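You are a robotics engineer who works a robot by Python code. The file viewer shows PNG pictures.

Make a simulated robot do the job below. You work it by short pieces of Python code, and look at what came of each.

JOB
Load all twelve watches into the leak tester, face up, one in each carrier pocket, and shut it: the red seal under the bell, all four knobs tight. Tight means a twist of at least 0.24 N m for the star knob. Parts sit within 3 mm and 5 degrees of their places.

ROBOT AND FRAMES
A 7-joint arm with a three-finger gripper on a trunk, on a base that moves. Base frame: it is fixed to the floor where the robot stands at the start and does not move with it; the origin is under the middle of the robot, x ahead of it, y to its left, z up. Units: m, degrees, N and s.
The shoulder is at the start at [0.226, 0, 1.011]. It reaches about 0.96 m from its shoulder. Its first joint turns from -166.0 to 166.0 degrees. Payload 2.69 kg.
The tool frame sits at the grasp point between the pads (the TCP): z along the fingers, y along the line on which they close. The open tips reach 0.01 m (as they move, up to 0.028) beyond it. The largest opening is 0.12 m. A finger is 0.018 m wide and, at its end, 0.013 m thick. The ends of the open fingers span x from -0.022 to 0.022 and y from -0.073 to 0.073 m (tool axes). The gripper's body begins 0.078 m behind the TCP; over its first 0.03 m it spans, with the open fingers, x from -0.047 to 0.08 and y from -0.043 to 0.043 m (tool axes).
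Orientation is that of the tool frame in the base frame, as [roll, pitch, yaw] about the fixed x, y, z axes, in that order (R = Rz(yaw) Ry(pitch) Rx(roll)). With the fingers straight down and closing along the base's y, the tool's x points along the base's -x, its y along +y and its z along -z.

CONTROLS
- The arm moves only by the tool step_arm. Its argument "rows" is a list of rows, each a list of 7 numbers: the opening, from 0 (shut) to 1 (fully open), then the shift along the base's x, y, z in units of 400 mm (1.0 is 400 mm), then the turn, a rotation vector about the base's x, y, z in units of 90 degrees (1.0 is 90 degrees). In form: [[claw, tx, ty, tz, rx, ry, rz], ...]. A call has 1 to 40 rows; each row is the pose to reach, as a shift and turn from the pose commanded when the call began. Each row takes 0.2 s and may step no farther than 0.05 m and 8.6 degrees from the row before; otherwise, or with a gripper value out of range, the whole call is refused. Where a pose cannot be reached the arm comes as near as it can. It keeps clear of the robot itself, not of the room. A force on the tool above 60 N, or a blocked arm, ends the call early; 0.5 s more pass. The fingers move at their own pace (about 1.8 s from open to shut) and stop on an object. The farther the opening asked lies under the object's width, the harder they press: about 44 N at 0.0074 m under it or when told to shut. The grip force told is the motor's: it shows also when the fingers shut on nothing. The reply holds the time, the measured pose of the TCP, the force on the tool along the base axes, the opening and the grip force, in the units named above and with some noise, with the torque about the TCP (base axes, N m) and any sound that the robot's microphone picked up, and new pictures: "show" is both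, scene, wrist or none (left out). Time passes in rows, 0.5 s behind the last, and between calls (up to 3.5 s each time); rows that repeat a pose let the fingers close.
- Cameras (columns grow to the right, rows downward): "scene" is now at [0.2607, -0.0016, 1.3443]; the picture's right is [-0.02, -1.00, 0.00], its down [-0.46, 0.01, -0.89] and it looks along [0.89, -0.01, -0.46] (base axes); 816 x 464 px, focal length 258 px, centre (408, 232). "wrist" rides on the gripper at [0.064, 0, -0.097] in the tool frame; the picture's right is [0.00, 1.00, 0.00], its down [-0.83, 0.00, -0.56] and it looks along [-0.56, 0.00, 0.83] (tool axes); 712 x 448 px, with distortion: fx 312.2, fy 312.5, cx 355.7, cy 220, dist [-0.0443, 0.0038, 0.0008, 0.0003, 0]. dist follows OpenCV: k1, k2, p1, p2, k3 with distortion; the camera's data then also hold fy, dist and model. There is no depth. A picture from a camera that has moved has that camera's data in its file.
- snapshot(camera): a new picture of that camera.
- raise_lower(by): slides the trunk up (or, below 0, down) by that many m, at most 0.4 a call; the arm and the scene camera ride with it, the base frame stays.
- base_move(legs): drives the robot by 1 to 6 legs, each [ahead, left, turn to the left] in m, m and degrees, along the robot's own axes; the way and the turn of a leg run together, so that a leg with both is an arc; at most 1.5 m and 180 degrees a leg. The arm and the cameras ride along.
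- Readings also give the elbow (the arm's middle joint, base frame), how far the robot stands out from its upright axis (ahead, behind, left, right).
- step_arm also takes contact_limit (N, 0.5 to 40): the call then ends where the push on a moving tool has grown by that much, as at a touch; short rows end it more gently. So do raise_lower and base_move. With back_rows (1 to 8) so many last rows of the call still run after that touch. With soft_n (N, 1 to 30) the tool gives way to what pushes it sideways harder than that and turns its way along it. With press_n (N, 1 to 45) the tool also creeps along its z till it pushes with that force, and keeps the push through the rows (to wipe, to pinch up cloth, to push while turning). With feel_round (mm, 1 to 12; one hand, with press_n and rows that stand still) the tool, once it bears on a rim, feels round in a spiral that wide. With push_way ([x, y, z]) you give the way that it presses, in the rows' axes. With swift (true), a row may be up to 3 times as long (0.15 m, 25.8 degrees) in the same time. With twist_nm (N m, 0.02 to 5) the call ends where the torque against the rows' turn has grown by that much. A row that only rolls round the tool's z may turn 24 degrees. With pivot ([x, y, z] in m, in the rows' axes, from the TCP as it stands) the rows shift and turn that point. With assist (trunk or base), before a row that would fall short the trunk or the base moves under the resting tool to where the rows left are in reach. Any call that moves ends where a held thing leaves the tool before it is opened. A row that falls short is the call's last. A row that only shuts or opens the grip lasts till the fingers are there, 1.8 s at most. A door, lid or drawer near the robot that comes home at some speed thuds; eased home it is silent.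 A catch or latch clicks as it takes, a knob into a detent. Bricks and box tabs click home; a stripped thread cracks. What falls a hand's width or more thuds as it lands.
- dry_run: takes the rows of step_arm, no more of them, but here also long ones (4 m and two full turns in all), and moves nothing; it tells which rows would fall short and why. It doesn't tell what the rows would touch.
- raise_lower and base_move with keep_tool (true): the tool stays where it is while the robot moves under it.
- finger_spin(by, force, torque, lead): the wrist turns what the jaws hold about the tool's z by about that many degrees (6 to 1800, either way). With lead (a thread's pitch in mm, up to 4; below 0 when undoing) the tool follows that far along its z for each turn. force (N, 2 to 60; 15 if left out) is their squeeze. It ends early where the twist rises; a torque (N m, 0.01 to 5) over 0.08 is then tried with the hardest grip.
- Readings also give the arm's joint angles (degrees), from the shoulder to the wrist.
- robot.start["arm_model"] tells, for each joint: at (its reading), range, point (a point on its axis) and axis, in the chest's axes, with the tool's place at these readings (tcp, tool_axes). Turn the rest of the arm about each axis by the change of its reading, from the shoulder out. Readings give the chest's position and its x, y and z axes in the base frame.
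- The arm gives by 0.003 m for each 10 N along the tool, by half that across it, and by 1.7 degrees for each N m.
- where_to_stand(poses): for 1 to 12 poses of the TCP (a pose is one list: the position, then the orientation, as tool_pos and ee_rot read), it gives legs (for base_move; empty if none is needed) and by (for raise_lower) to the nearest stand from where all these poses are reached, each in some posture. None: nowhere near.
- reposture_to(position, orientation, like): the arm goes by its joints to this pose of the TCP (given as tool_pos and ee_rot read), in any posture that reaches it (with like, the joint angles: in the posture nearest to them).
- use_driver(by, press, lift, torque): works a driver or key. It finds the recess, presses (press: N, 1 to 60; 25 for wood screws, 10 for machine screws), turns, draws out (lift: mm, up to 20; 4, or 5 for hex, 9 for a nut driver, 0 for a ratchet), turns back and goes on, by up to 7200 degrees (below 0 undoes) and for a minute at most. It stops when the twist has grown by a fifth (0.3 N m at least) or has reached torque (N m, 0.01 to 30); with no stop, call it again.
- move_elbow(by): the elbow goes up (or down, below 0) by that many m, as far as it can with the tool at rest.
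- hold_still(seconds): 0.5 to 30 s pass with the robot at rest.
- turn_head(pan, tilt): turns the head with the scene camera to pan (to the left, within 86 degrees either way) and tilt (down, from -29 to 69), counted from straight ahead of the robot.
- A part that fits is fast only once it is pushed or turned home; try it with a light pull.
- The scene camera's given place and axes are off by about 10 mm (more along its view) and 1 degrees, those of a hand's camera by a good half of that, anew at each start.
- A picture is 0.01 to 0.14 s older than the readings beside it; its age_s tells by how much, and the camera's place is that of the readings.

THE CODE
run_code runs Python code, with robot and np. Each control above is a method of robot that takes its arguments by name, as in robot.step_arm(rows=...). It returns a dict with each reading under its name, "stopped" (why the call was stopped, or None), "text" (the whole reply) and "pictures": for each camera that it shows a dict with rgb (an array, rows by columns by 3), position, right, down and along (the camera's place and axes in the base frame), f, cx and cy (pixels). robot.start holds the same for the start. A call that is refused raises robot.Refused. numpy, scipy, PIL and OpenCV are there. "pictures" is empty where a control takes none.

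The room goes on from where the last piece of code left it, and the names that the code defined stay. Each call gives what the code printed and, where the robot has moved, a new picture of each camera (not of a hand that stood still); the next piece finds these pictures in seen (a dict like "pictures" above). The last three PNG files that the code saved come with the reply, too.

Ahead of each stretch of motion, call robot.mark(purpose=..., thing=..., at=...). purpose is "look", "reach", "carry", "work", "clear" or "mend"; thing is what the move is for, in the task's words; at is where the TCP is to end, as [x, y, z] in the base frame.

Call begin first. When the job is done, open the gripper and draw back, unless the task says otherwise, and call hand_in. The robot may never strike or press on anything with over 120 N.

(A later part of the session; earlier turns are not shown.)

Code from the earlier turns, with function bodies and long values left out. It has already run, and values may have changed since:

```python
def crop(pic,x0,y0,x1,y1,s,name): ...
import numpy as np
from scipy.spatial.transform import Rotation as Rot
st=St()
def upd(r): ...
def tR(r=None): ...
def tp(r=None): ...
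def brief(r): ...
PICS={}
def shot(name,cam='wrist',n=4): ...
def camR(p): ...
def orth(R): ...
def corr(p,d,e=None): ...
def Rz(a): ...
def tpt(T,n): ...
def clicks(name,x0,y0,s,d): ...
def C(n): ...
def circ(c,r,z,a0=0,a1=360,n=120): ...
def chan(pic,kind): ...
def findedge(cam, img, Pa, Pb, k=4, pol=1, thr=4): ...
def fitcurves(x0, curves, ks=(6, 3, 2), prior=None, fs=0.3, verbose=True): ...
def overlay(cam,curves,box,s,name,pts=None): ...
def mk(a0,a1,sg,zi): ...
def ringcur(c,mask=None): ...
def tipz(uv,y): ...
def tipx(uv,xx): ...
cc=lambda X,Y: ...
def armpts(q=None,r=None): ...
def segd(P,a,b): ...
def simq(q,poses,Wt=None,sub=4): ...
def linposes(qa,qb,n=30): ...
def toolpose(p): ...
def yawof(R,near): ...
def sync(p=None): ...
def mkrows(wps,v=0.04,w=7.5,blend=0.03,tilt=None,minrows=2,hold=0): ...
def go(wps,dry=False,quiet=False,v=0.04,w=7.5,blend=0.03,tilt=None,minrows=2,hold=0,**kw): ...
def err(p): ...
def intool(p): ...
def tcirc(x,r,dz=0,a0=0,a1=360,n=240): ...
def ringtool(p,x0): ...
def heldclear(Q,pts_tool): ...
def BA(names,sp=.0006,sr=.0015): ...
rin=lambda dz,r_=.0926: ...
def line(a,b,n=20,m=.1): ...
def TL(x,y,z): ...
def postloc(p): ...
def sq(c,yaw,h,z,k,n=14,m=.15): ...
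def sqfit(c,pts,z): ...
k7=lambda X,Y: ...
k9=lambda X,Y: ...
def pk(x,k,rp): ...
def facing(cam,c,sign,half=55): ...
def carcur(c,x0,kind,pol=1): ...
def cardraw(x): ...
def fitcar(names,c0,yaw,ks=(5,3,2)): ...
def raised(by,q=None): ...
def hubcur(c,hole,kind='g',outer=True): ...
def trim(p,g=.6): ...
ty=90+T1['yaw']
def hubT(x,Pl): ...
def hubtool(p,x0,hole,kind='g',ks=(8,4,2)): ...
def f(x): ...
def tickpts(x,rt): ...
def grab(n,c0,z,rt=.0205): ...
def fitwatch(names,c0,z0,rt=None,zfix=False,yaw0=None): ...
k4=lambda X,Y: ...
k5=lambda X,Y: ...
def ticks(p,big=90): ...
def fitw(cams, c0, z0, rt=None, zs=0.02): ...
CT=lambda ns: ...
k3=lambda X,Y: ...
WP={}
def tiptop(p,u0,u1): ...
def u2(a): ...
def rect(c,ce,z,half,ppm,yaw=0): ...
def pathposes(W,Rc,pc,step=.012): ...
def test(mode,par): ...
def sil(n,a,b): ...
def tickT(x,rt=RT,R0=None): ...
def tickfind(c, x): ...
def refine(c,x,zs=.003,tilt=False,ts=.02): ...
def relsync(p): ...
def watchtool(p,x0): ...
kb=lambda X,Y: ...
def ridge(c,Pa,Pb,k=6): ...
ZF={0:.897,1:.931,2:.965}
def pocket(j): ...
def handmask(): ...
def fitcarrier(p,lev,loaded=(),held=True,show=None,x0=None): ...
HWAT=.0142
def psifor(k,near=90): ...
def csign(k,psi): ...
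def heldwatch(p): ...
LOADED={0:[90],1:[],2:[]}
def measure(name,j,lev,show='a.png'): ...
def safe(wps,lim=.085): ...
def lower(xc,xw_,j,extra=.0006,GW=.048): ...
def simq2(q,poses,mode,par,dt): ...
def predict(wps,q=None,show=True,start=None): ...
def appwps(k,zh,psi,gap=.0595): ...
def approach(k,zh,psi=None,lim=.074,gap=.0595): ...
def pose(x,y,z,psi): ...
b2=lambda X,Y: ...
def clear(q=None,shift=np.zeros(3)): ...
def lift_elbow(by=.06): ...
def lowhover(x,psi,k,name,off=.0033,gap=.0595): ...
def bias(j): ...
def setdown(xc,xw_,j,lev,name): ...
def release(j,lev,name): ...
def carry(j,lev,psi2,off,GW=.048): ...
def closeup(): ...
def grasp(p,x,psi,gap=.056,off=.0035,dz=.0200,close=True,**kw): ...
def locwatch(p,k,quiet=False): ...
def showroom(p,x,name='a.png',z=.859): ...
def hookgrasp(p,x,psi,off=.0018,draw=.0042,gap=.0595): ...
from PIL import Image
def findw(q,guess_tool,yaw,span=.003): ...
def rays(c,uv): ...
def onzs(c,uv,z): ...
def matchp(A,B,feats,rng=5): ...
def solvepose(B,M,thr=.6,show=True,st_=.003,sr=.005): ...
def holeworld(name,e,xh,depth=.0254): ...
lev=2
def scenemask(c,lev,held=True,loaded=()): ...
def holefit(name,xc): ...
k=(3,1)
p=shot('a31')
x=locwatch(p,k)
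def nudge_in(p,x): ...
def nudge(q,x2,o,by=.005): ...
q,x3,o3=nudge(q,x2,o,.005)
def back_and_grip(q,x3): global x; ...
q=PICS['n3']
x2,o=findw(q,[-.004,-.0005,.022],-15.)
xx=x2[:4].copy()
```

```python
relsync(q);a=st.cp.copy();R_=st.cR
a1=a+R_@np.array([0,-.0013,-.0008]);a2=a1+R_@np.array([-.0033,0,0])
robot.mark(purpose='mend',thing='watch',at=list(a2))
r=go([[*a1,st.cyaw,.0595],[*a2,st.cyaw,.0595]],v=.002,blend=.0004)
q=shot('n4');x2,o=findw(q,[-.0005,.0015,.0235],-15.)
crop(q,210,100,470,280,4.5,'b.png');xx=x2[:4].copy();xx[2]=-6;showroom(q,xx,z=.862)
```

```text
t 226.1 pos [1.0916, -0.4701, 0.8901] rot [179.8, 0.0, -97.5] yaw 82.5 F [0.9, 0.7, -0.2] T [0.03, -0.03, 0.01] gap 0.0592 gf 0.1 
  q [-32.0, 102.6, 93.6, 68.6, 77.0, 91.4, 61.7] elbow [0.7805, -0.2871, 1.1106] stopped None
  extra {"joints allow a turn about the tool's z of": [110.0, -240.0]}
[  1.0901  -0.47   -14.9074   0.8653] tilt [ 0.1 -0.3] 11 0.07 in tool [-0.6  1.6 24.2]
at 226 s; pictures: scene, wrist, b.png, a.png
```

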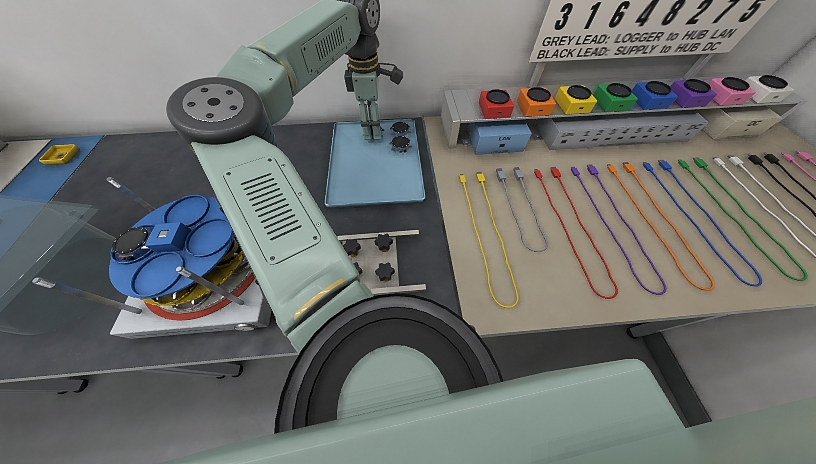

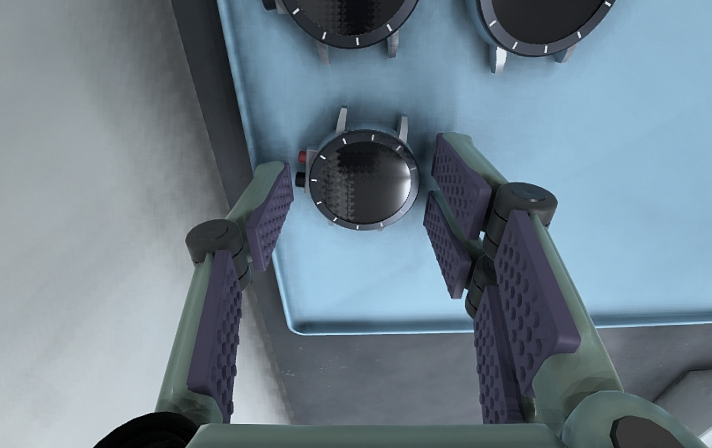

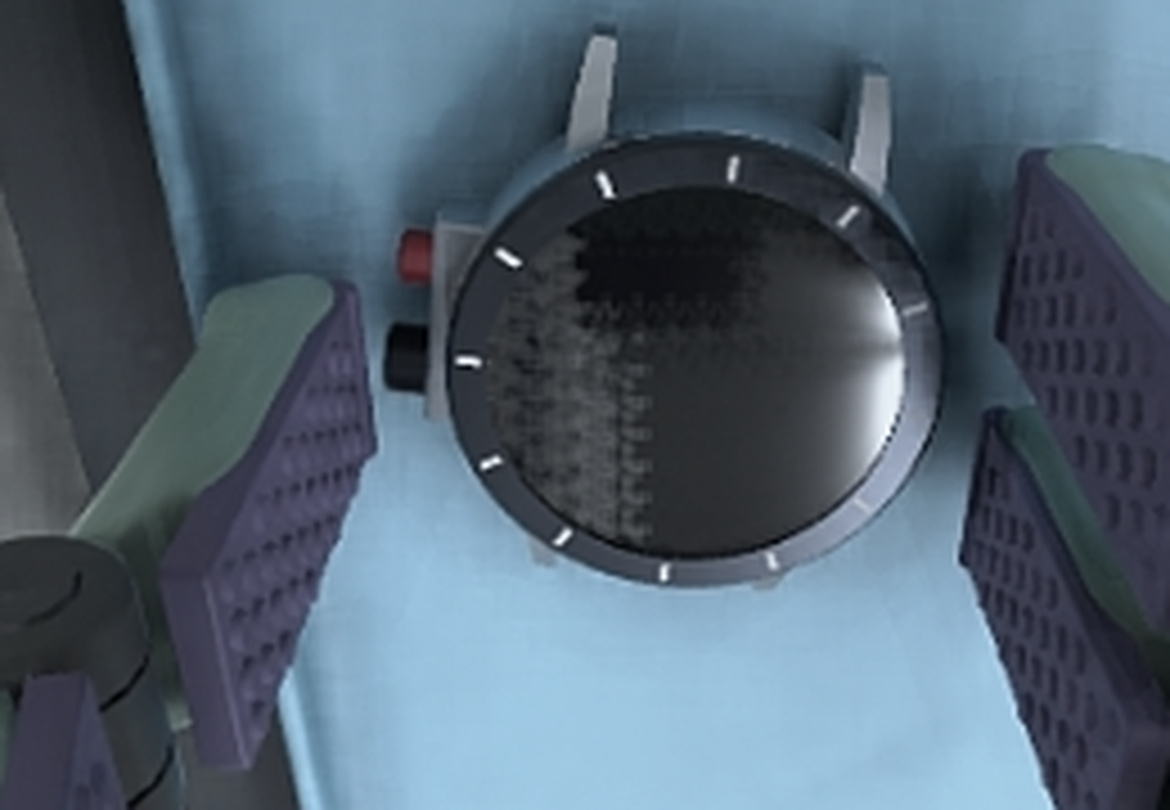

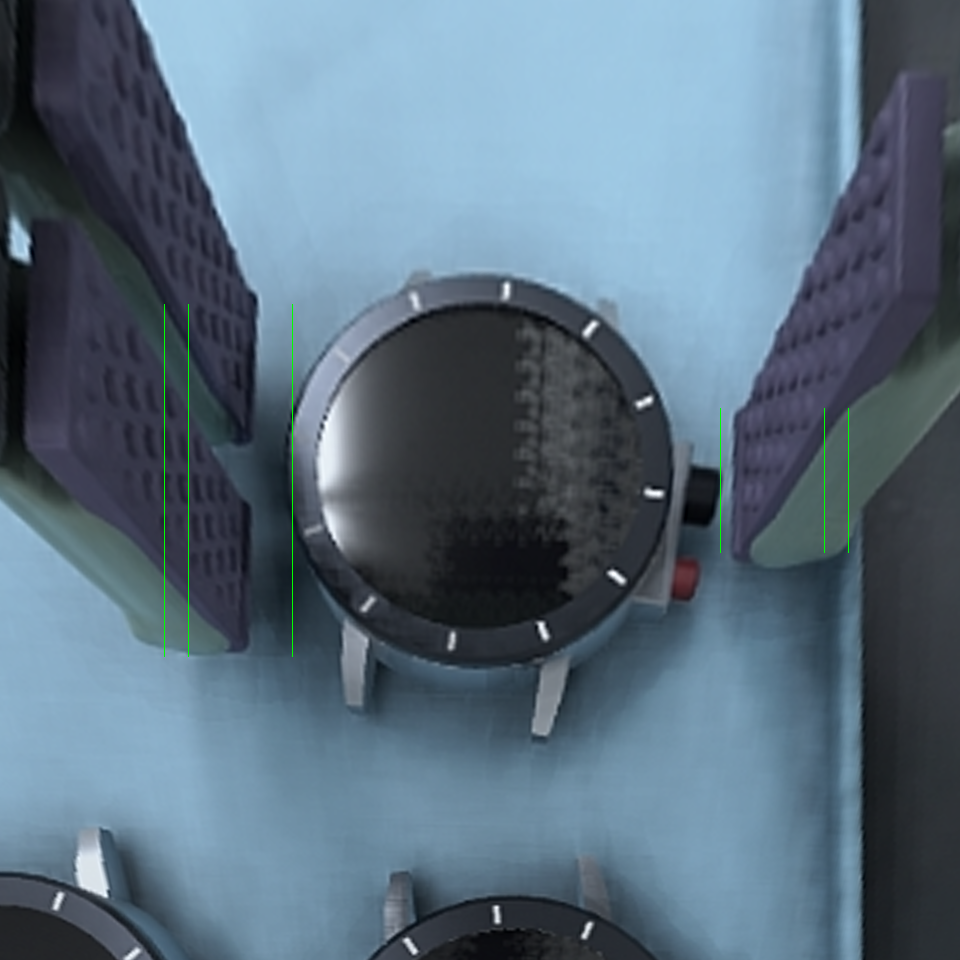

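```python
relsync(q);x=x2[:4].copy();a=st.cp.copy();R_=st.cR
robot.mark(purpose='reach',thing='watch',at=[*a[:2],.886])
a1=a+R_@np.array([-.0003,.0007,.0008]);a2=a+R_@np.array([-.0003,.0007,o[2]-.0199])
r=go([[*a1,st.cyaw,.0595],[*a2,st.cyaw,.0595]],v=.002,blend=.0003,hold=1)
q=shot('g');x2,o=findw(q,[0,.001,.0199],x[2]);st.pre=o;x=x2[:4].copy()
crop(q,210,100,470,280,4.5,'b.png')
assert r['force'][2]<2 and abs(o[2]-.0197)<.001 and np.abs(x2[4:]).max()<.02
r=go([[*st.cp,st.cyaw,.048]],minrows=1,hold=1)
q=shot('h');x2,o=findw(q,[0,.0035,.0197],x[2]);crop(q,210,100,470,280,4.5,'b.png')
```

```text
t 227.2 pos [1.0904, -0.4684, 0.8878] rot [-179.9, 0.0, -97.5] yaw 82.5 F [1.9, 0.1, 2.6] T [-0.02, -0.15, 0.02] gap 0.0594 gf 1.2 
  q [-32.4, 102.4, 93.7, 69.1, 77.2, 90.9, 61.6] elbow [0.7801, -0.2847, 1.1069] stopped None
  extra {"joints allow a turn about the tool's z of": [110.0, -240.0]}
[  1.0927  -0.47   -13.3475   0.8697] tilt [ 0.3 10.4] 12 0.07 in tool [ 0.9 -1.9 17.8]
Traceback (most recent call last):
  File "code141", line 7, in <module>
    assert r['force'][2]<2 and abs(o[2]-.0197)<.001 and np.abs(x2[4:]).max()<.02
           ^^^^^^^^^^^^^^^^^^^^^^^^^^^^^^^^^^^^^^^^^^^^^^^^^^^^^^^^^^^^^^^^^^^^^
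AssertionError
at 227 s; pictures: scene, wrist, b.png
```

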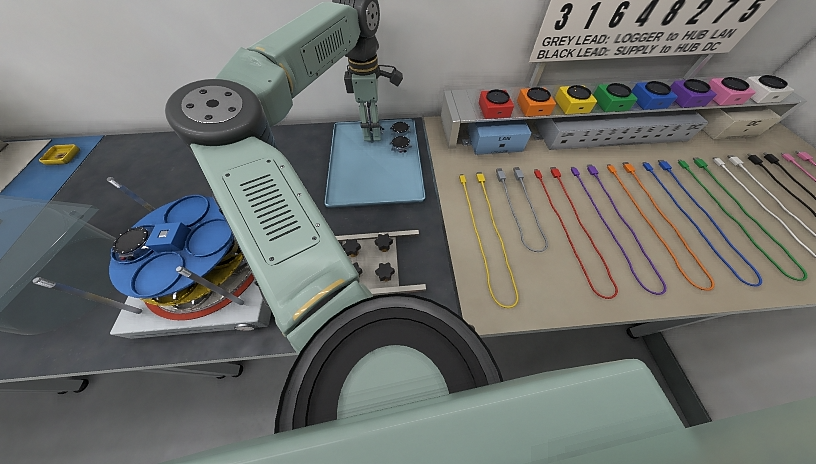

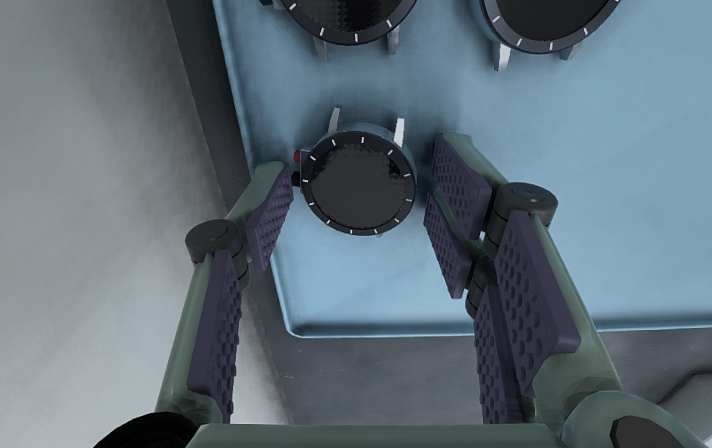

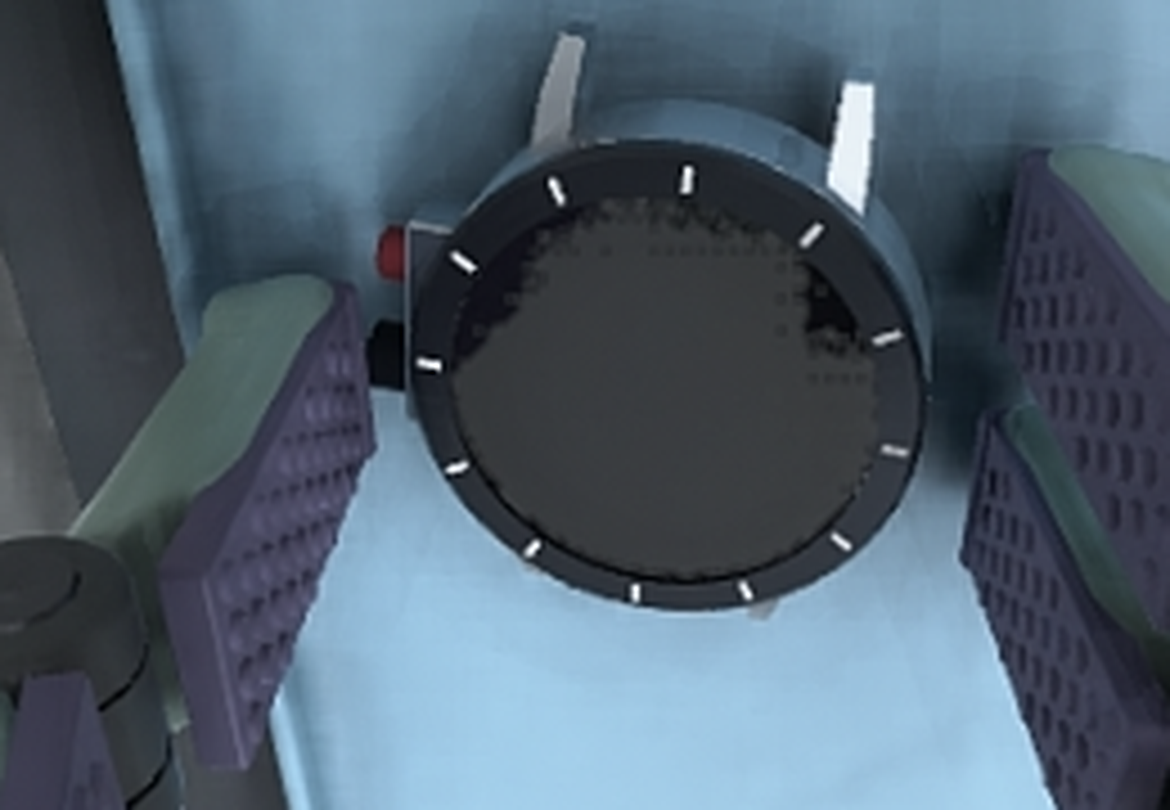

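```python
relsync(q);a=st.cp.copy();R_=st.cR;psi=st.cyaw
a1=a+R_@np.array([0,.0003,-.0031]);a2=a+R_@np.array([0,.0120,-.0031])
robot.mark(purpose='mend',thing='watch',at=list(a2))
r=go([[*a1,psi,.0595],[*a2,psi,.0595]],v=.004,blend=.0008)
q=shot('n5');x2,o=findw(q,[0,-.0065,.0235],-14.)
xx=x2[:4].copy();xx[2]=-6;showroom(q,xx,z=.862)
```

```text
t 228.6 pos [1.0792, -0.468, 0.8907] rot [-179.6, -0.4, -97.5] yaw 82.5 F [1.9, -1.3, 2.2] T [-0.01, -0.1, 0.03] gap 0.0594 gf 1.5 
  q [-34.7, 102.8, 93.0, 73.0, 76.8, 90.5, 59.9] elbow [0.7729, -0.2716, 1.1102] stopped None
  extra {"joints allow a turn about the tool's z of": [110.0, -240.0]}
[  1.0858  -0.4682 -11.9323   0.8658] tilt [0.  0.8] 12 0.04 in tool [ 0.7 -6.6 23.4]
at 229 s; pictures: scene, wrist, a.png
```

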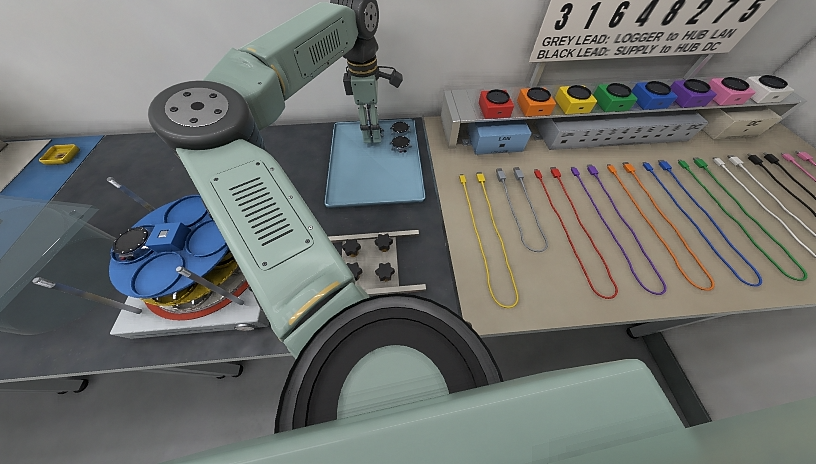

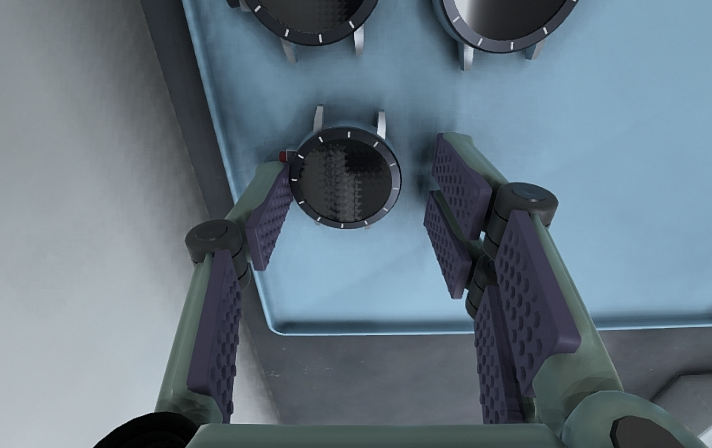

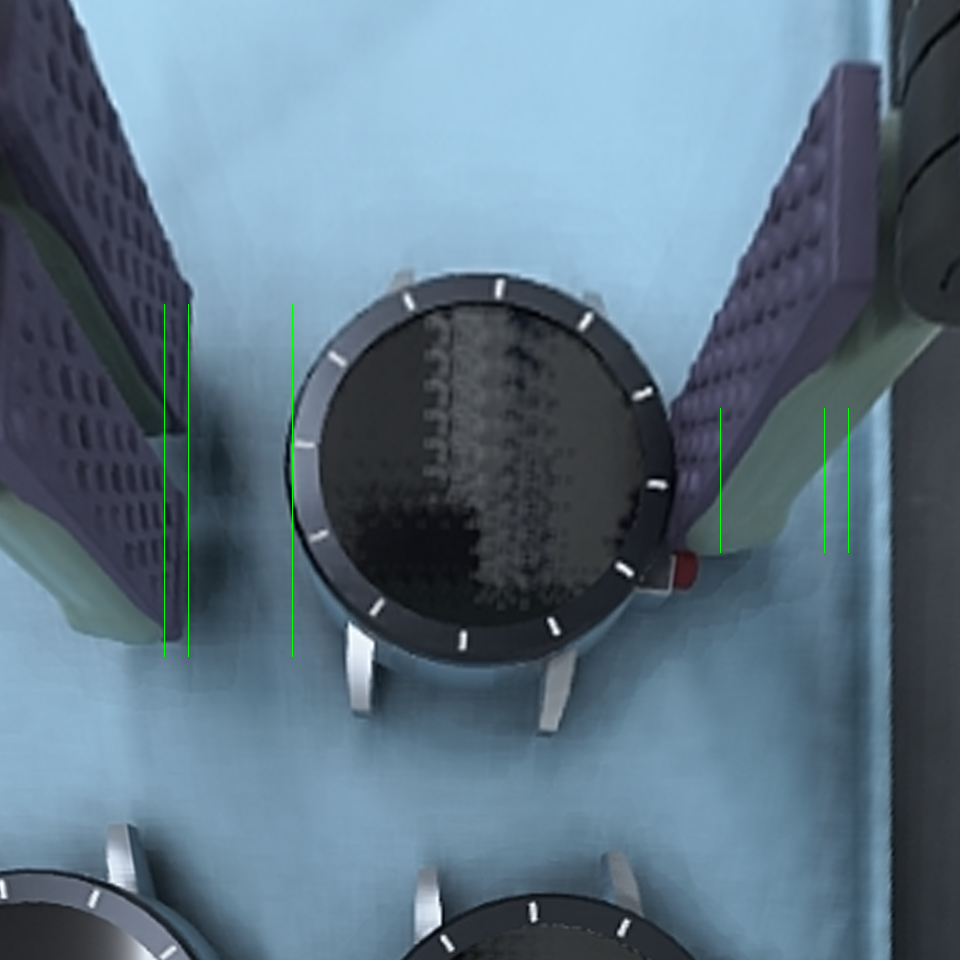

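```python
def over_and_grip(q,x3,off=.0028,psi=None):
    global x
    x=x3[:4].copy();WP[k][:2]=x[:2];relsync(q);psi=x[2]+90+1 if psi is None else psi;g=x[:2]+off*u2(psi-90);a=st.cp.copy()
    robot.mark(purpose='reach',thing='watch',at=[*g,x[3]+.0197])
    r=go([[*(a[:2]+.0007*u2(psi-90)),a[2]+.0035,st.cyaw,.0595],[*g,a[2]+.0035,psi,.0595]],v=.005,blend=.001,quiet=True)
    q=shot('n3');x2,o=findw(q,[0,off,.027],x[2]);assert abs(o[1]-off)<.0022 and np.abs(x2[4:]).max()<.02
    x=x2[:4].copy();d=st.cR@np.array([o[0]*.8,(o[1]-off)*.8,0]);a=st.cp+d
    r=go([[a[0],a[1],a[2]-.0015,st.cyaw,.0595],[a[0],a[1],a[2]-(o[2]-.0199),st.cyaw,.0595]],v=.003,blend=.0005,hold=1,quiet=True);print(r['force'])
    q=shot('g');x2,o=findw(q,[0,off,.0197],x[2]);st.pre=o;x=x2[:4].copy()
    assert r['force'][2]<1.8 and abs(o[2]-.0197)<.0012 and np.abs(x2[4:]).max()<.02
    return closeup()
over_and_grip(q,x2)
```

```text
[  1.0841  -0.4681 -12.1991   0.866 ] tilt [ 0.1 -0.1] 10 0.04 in tool [ 0.1  3.3 26.2]
[-0.1, -0.9, 0.2]
[  1.084   -0.4687 -12.1262   0.8683] tilt [-0.1 -0. ] 10 0.04 in tool [ 0.5  3.2 20. ]
gap 0.0527 grip 20.4
held [ 0.7  3.6 20.1] yaw off -0.7 11 0.03
at 232 s; pictures: scene, wrist
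```

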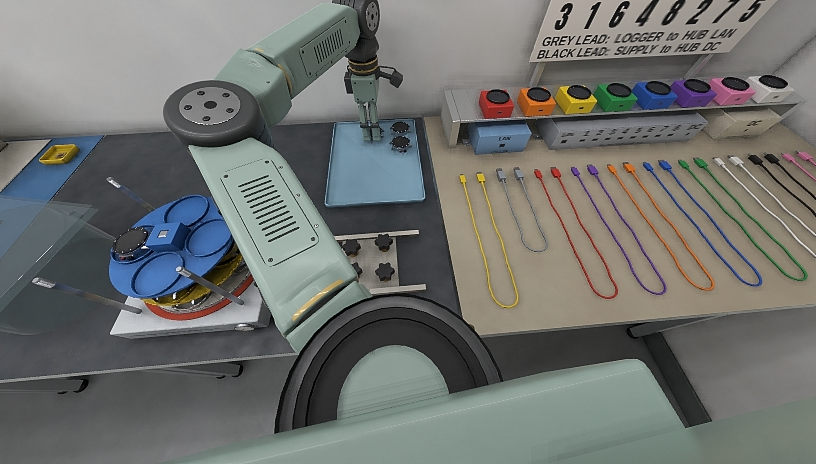

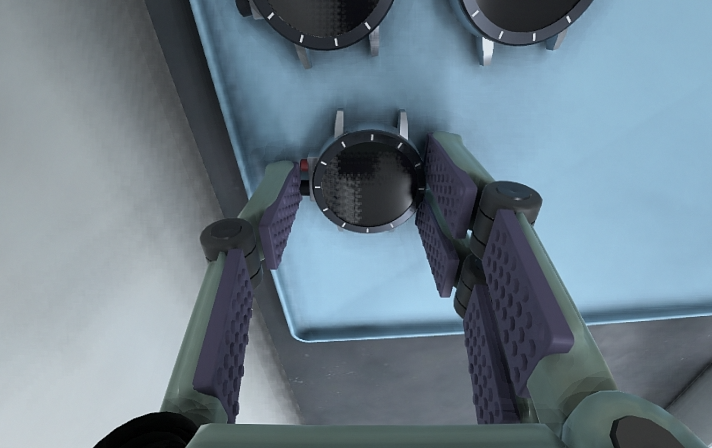

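```python
j=-90
r=carry(j,lev,ty,st.off);print('clear',clear())
xc,xw_,d,h=measure('d31',j,lev)
def carT(x,Pl):  # x: cx,cy,yaw,z,rx,ry ; Pl in the carrier's frame (z=0 the pocket floor)
    return Pl@(Rot.from_rotvec([x[4],x[5],0]).as_matrix()@Rz(x[2])).T+[x[0],x[1],x[3]]
def fitcarrier6(p,lev,x0,loaded=(),held=True,show=None,ts=.02):
    c=C(p);m=scenemask(c,lev,held,loaded);A=c['rgb'].astype(float);Io=A[...,2]-A[...,0];Ig=A.mean(2)
    x0=np.r_[x0[:4],0,0];cur=[];O=[0,0]
    for k in range(4):
        a0=90*k+18;cur.append((c,Io,lambda x,a0=a0:(carT(x,circ(O,.0905,0,a0,a0+54,40)),carT(x,circ(O,.0895,0,a0,a0+54,40))),1,12,m))
        pl=.056*u2(90*k);pc_=pk(x0,k,.056)
        aa=np.degrees(np.arctan2(*(pc_-c['position'][:2])[::-1]));ang=np.arange(-90,90,3.)+aa
        slope=lambda ang,r_,s:s*np.array([np.dot(pc_+r_*u2(a)-c['position'][:2],u2(a)) for a in ang])/(c['position'][2]-x0[3])
        g_=ang[slope(ang,.0326,1)>.25]-x0[2]
        if len(g_)>4:
            for dz,sg in[(.0042,1),(0,-1)]:
                cur.append((c,Ig,lambda x,pl=pl,e0=g_[0],e1=g_[-1],dz=dz,sg=sg:(carT(x,circ(pl,.0326,dz,e0,e1,40)),carT(x,circ(pl,.0326+sg*.001,dz,e0,e1,40))),1,8,m))
        cur.append((c,Io,lambda x,k=k:(carT(x,sq(O,0,.00635,.022,k)),carT(x,sq(O,0,.00735,.022,k))),1,10))
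    x=fitcurves(x0,cur,ks=(5,3,2),prior=lambda x:np.array([(x[2]-x0[2])/.5,(x[3]-ZF[lev])/.001,x[4]/ts,x[5]/ts]))
    if show: overlay(c,[carT(x,circ(O,.0905,0,n=200)),np.concatenate([carT(x,circ(.056*u2(90*k),.0326,.0042,n=70)) for k in range(4)])],(60,0,680,340),2.4,show)
    return x
def measure6(name,j,lev,show='a.png',new=True):
    p=shot(name) if new else PICS[name];xc=fitcarrier(p,lev,loaded=LOADED[lev]);x6=fitcarrier6(p,lev,xc,LOADED[lev],show=show);xw_=heldwatch(p)
    Pk=carT(x6,np.array([[*(.056*u2(j)),0]]))[0];d=Pk[:2]-xw_[:2];h=xw_[3]-HWAT-Pk[2]
    print(name,'carrier',x6[:4],'tilt',np.degrees(x6[4:]).round(2),'offset mm',(d*1000).round(1),'height mm %.1f'%(h*1000));return x6,xw_,d,h
x6,xw_,d,h=measure6('d31',j,lev,new=False)
```

```text
predicted clearance 0.105 end q [-109.  110.   67.  119.   61.   99.   80.]
t 235.9 pos [0.7319, -0.1875, 1.0085] rot [180.0, -0.1, -95.2] yaw 84.8 F [0.7, -0.2, -0.7] T [-0.01, -0.03, 0.01] gap 0.0527 gf 20.8 
  q [-107.5, 107.1, 65.7, 118.5, 62.7, 101.8, 78.0] elbow [0.3916, -0.1156, 1.1535] stopped None
  extra {"joints allow a turn about the tool's z of": [100.0, -20.0]}
clear [0.253 0.189]
n [13, 17, 17, 12, 13, 9, 3, 11, 27, 11, 10, 2, 40, 0, 0, 23] med res 0.47
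held [ 0.7  3.6 20. ] yaw -5.9 tilt [ 0.  -0.2] 12 0.06
d31 carrier [ 0.7349 -0.1314 -5.3109  0.9659] offset mm [-0.1  0.6] height mm 8.6
n [13, 17, 17, 12, 13, 9, 3, 11, 27, 11, 10, 2, 40, 0, 0, 23] med res 0.47
n [23, 16, 17, 14, 18, 11, 2, 14, 27, 11, 10, 14, 40, 0, 0, 14] med res 0.17
held [ 0.7  3.6 20. ] yaw -5.9 tilt [ 0.  -0.2] 12 0.06
d31 carrier [ 0.7349 -0.1313 -5.3073  0.9664] tilt [-1.87  0.26] offset mm [-0.1  0.7] height mm 6.2
at 236 s; pictures: scene, wrist, a.png
```

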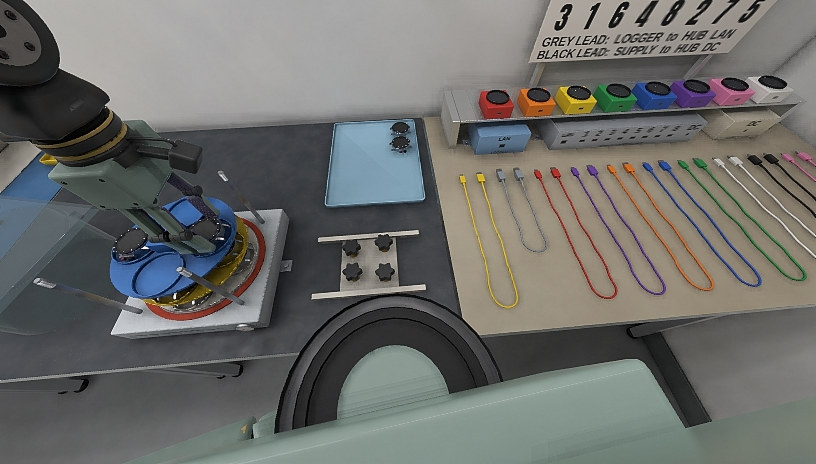

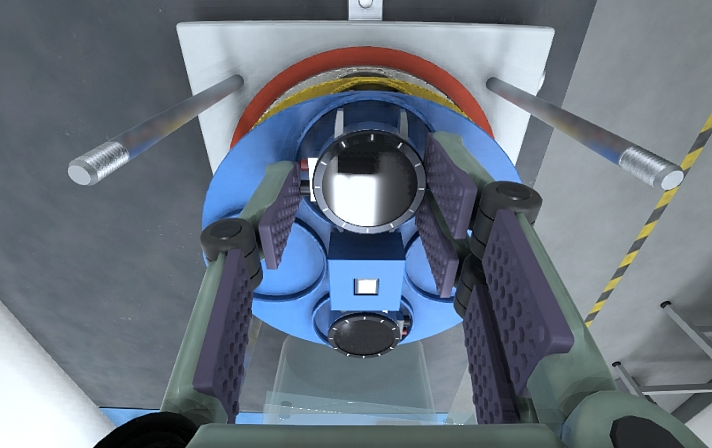

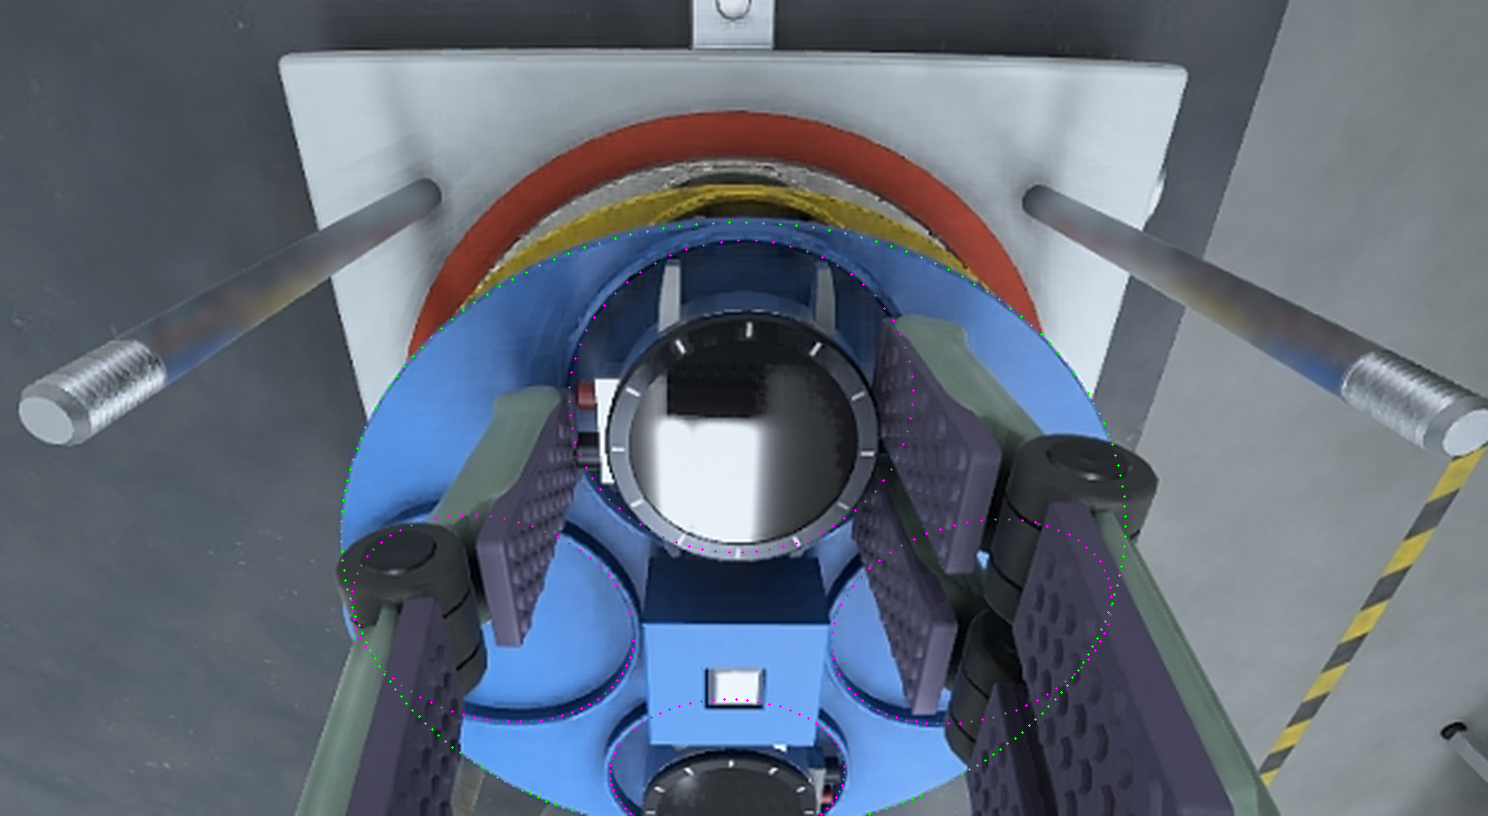

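```python
def setdown6(x6,xw_,j,lev,name,level=True):
    def errs(x6,xw_):
        Pk=carT(x6,np.array([[*(.056*u2(j)),.003]]))[0];d=Pk[:2]-xw_[:2];h=xw_[3]-HWAT-(Pk[2]-.003)
        hl=xw_[3]-HWAT-x6[3]+.0002*(np.hypot(*x6[4:])>.015);return d,h,(max(h,hl) if level else h)
    d,h,hl=errs(x6,xw_);assert np.linalg.norm(d)<.005 and .003<h<.015
    if np.linalg.norm(d)>.0009 or h>.0075:
        a=st.cp+[d[0]*.9,d[1]*.9,-(h-.0045)]
        r=go([[*a,st.cyaw,.048]],v=.004,minrows=2,quiet=True)
        x6,xw_,_,_=measure6('e1'+name,j,lev,None);d,h,hl=errs(x6,xw_)
        assert np.linalg.norm(d)<.0025 and h>.0025
    a=st.cp+[d[0]*.9,d[1]*.9,0]
    r=go([[a[0],a[1],a[2]-.0007,st.cyaw,.048],[a[0],a[1],a[2]-hl,st.cyaw,.048]],v=.002,blend=.0004,hold=2)
    x6,xw_,d,h=measure6('e'+name,j,lev)
    assert h<.0013 and np.linalg.norm(d)<.0014 and np.abs(xw_[4:]).max()<np.radians(1.5) and r['mean force'][2]<2.5,'not seated'
    release6(j,lev,name)
def release6(j,lev,name):
    robot.mark(purpose='clear',thing='watch',at=[st.cp[0],st.cp[1],1.07])
    r=go([[*st.cp,st.cyaw,.0595]],minrows=1,quiet=True)
    x6,xw_,d,h=measure6('f'+name,j,lev)
    assert h<.0013 and np.linalg.norm(d)<.002 and np.abs(xw_[4:]-x6[4:]).max()<np.radians(1.6),'not flat'
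    LOADED[lev].append(j);print('seated',LOADED)
setdown6(x6,xw_,j,lev,'31')
```

```text
t 237.5 pos [0.7318, -0.1856, 0.999] rot [180.0, -0.1, -95.2] yaw 84.8 F [0.8, 0.1, 1.7] T [0.02, -0.01, -0.02] gap 0.0527 gf 20.8 
  q [-107.8, 106.4, 66.5, 119.4, 63.7, 101.3, 78.0] elbow [0.3915, -0.1142, 1.1527] stopped None
  extra {'mean force': [-0.18, 0.38, 1.23], "joints allow a turn about the tool's z of": [100.0, -20.0]}
n [21, 15, 15, 8, 18, 16, 4, 11, 26, 12, 12, 2, 40, 5, 0, 22] med res 0.38
n [21, 15, 15, 14, 18, 16, 4, 14, 26, 12, 12, 14, 40, 3, 0, 14] med res 0.25
held [ 0.7  3.6 20. ] yaw -5.8 tilt [ 0.3 -0.2] 12 0.09
e31 carrier [ 0.734  -0.1319 -5.1099  0.966 ] tilt [0.39 0.11] offset mm [ 1.4 -1. ] height mm -0.2
Traceback (most recent call last):
  File "code145", line 22, in <module>
    setdown6(x6,xw_,j,lev,'31')
    ~~~~~~~~^^^^^^^^^^^^^^^^^^^
  File "code145", line 14, in setdown6
    assert h<.0013 and np.linalg.norm(d)<.0014 and np.abs(xw_[4:]).max()<np.radians(1.5) and r['mean force'][2]<2.5,'not seated'
           ^^^^^^^^^^^^^^^^^^^^^^^^^^^^^^^^^^^^^^^^^^^^^^^^^^^^^^^^^^^^^^^^^^^^^^^^^^^^^^^^^^^^^^^^^^^^^^^^^^^^^^^^
AssertionError: not seated
at 238 s; pictures: scene, wrist, a.png
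```

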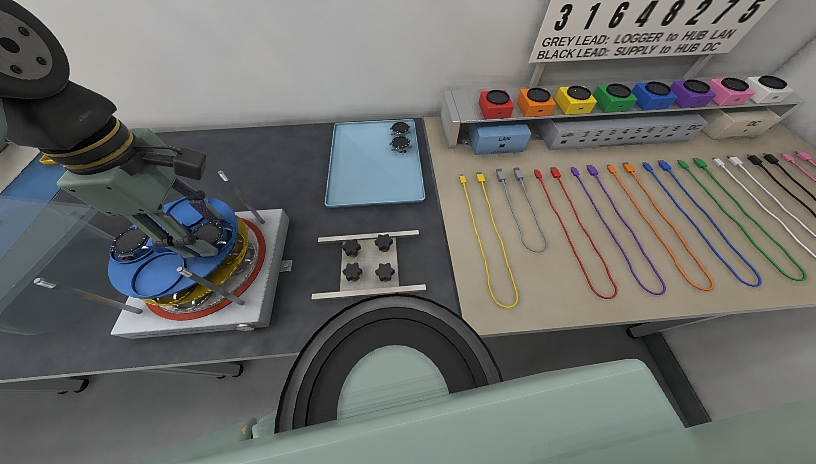

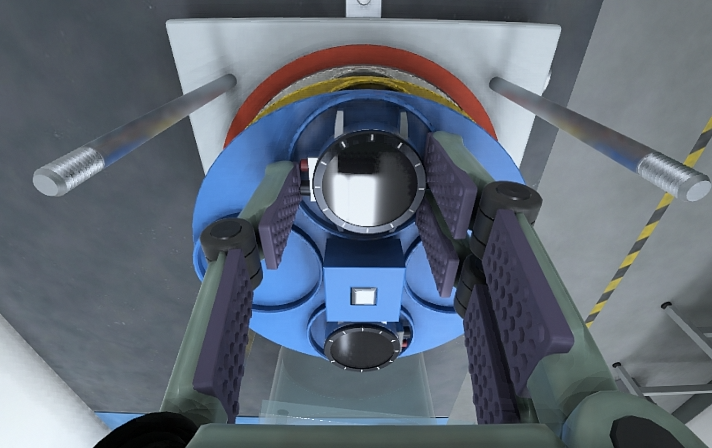

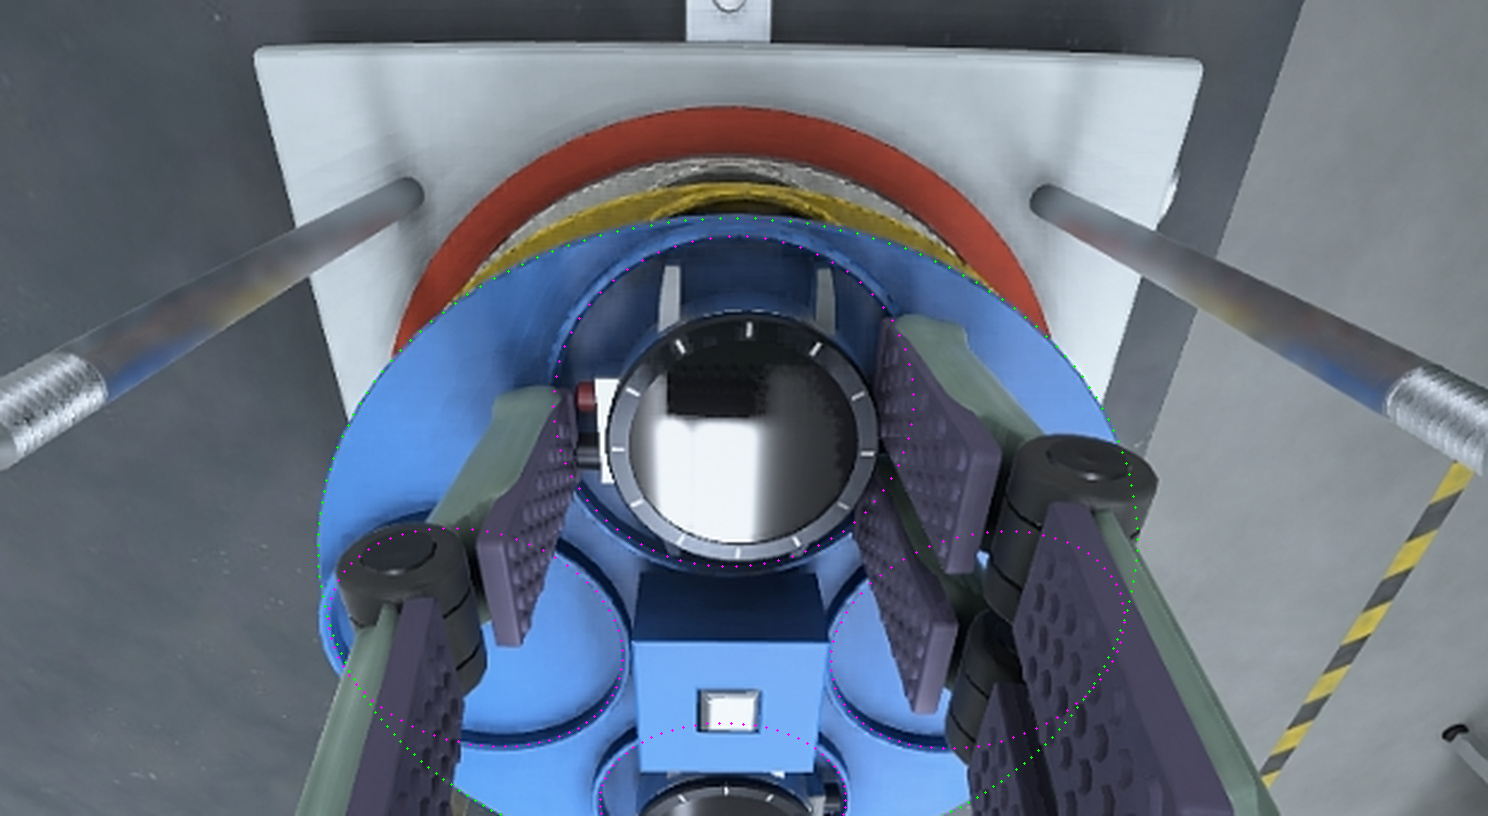

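```python
robot.mark(purpose='clear',thing='watch',at=[st.cp[0],st.cp[1],1.07])
r=go([[*st.cp,st.cyaw,.0595]],minrows=1,quiet=True)
x6,xw_,d,h=measure6('f31',j,lev);crop(PICS['f31'],260,80,470,260,5.5,'b.png')
```

```text
n [21, 15, 15, 9, 18, 12, 3, 11, 25, 12, 12, 4, 40, 9, 0, 15] med res 0.35
n [21, 15, 15, 14, 18, 13, 2, 14, 25, 12, 12, 14, 40, 6, 0, 14] med res 0.19
held [-0.2  3.6 19.4] yaw -6.0 tilt [ 0.3 -0.5] 12 0.09
f31 carrier [ 0.7336 -0.131  -5.1664  0.9657] tilt [0.39 0.05] offset mm [ 1.5 -0.7] height mm -0.4
at 239 s; pictures: scene, wrist, a.png, b.png
```

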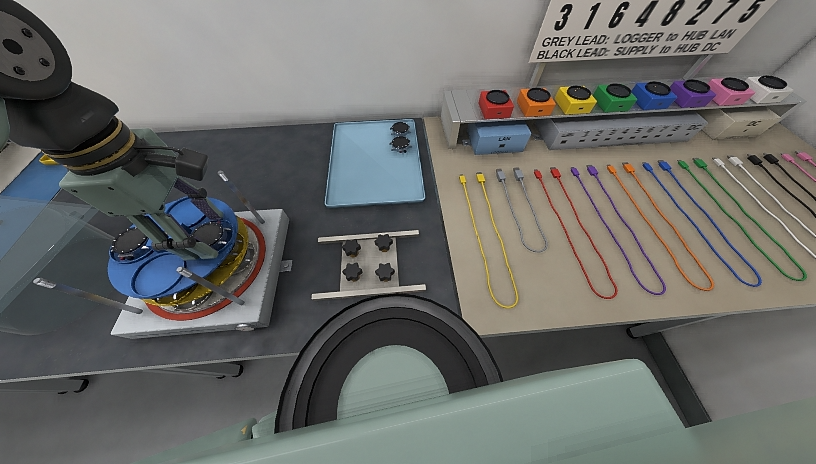

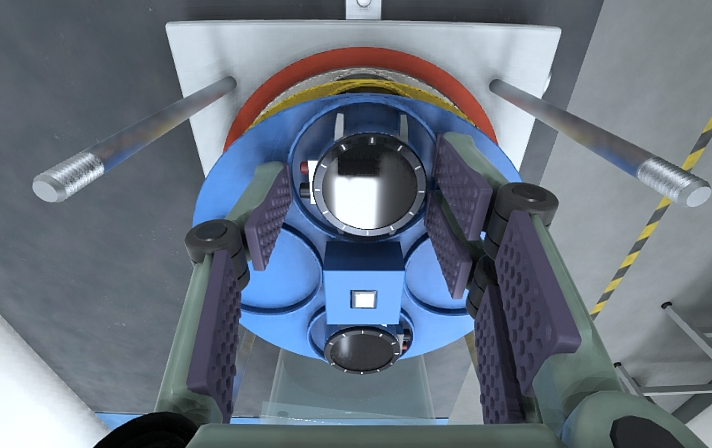

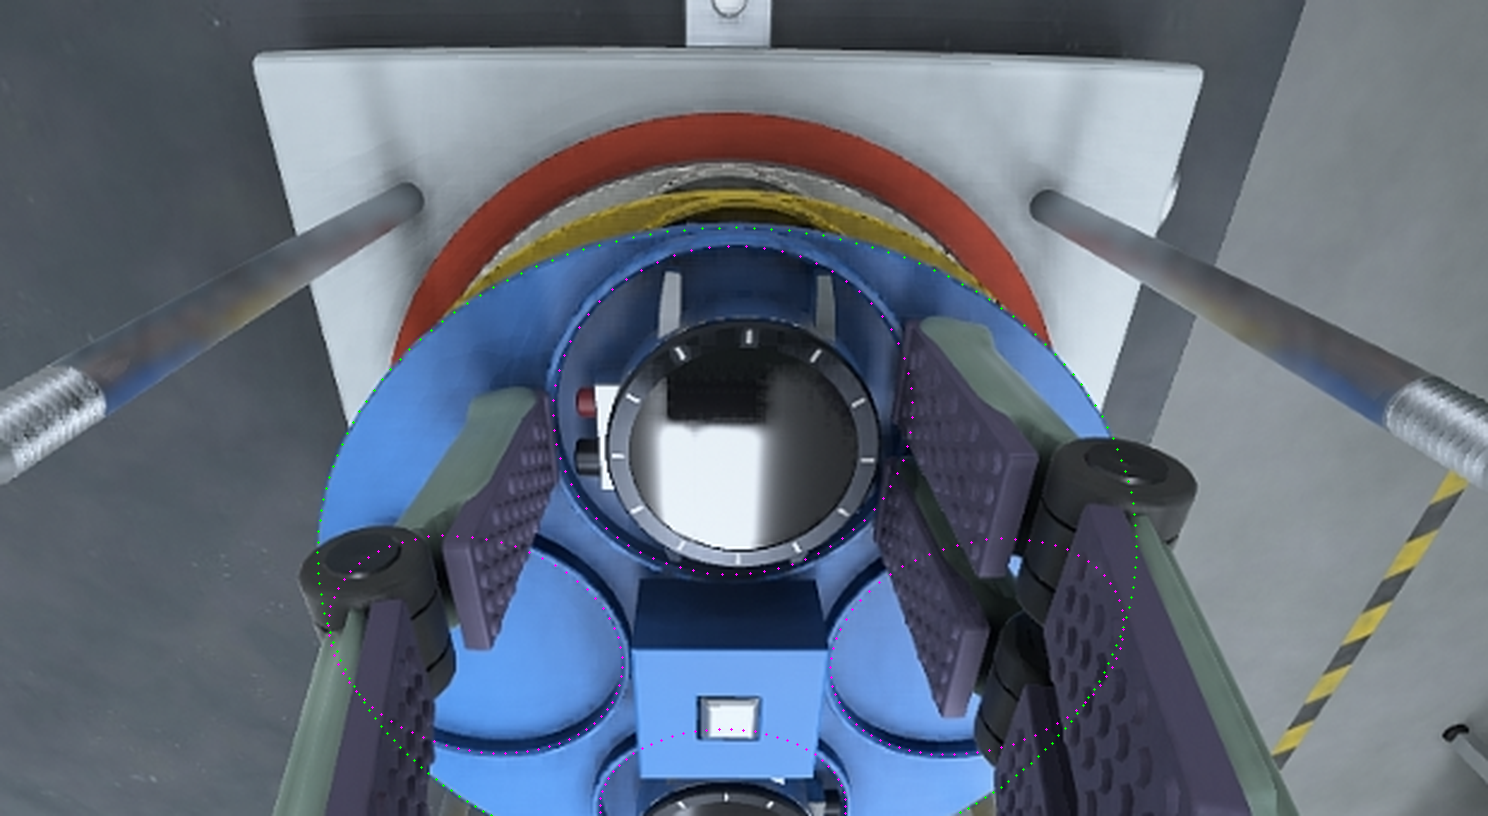

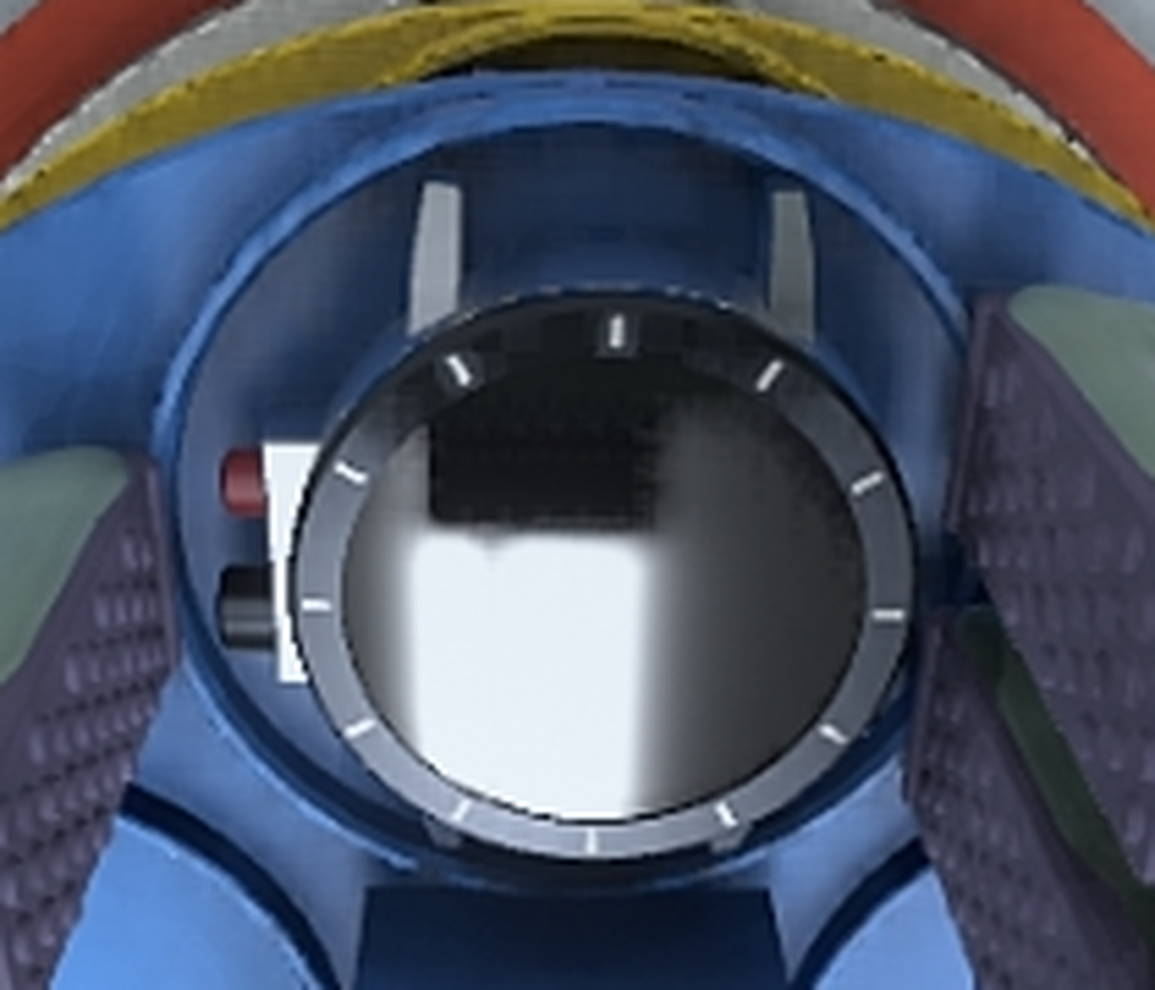

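```python
LOADED[2].append(-90);k=(2,2);print(psifor(k))
WP[k][:2]=[1.0247,-.534];WP[(3,2)][:2]=[1.0865,-.543]
r=approach(k,.915,psi=90.)
p=shot('a22');x=locwatch(p,k);x32=locwatch(p,(3,2));t,R=toolpose(p)
for xx in(x,x32): print('in tool',(R.T@(np.r_[xx[:2],xx[3]]-t)*1000).round(1))
d_=x32[:2]-x[:2];print(np.linalg.norm(d_),np.degrees(np.arctan2(d_[1],d_[0])))
im=rect(C(p),[1.07,-.54],.862,.085,6000,-6);Image.fromarray(im).save('a.png')
```

```text
93.0298363644514
predicted clearance 0.113 end q [-35. 104.  88.  86.  76.  93.  39.]
t 242.2 pos [1.0217, -0.5346, 0.9142] rot [179.8, 0.0, -90.1] yaw 89.9 F [0.1, -0.8, 1.4] T [0.03, 0.02, 0.02] gap 0.0599 gf 0.0 
  q [-34.4, 106.4, 90.8, 85.4, 73.4, 90.6, 39.4] elbow [0.7684, -0.273, 1.1377] stopped None
  extra {"joints allow a turn about the tool's z of": [130.0, -220.0]}
clear [0.128 0.127]
watch (2, 2) [  1.0245  -0.5342 183.0247   0.8651] 11 0.06
watch (3, 2) [ 1.0867 -0.5437 -1.0261  0.865 ] 10 0.05
in tool [-0.5 -2.6 48.4]
in tool [  9.1 -64.8  48.3]
0.0629343056216409 -8.743567901948818
at 242 s; pictures: scene, wrist, a.png
```

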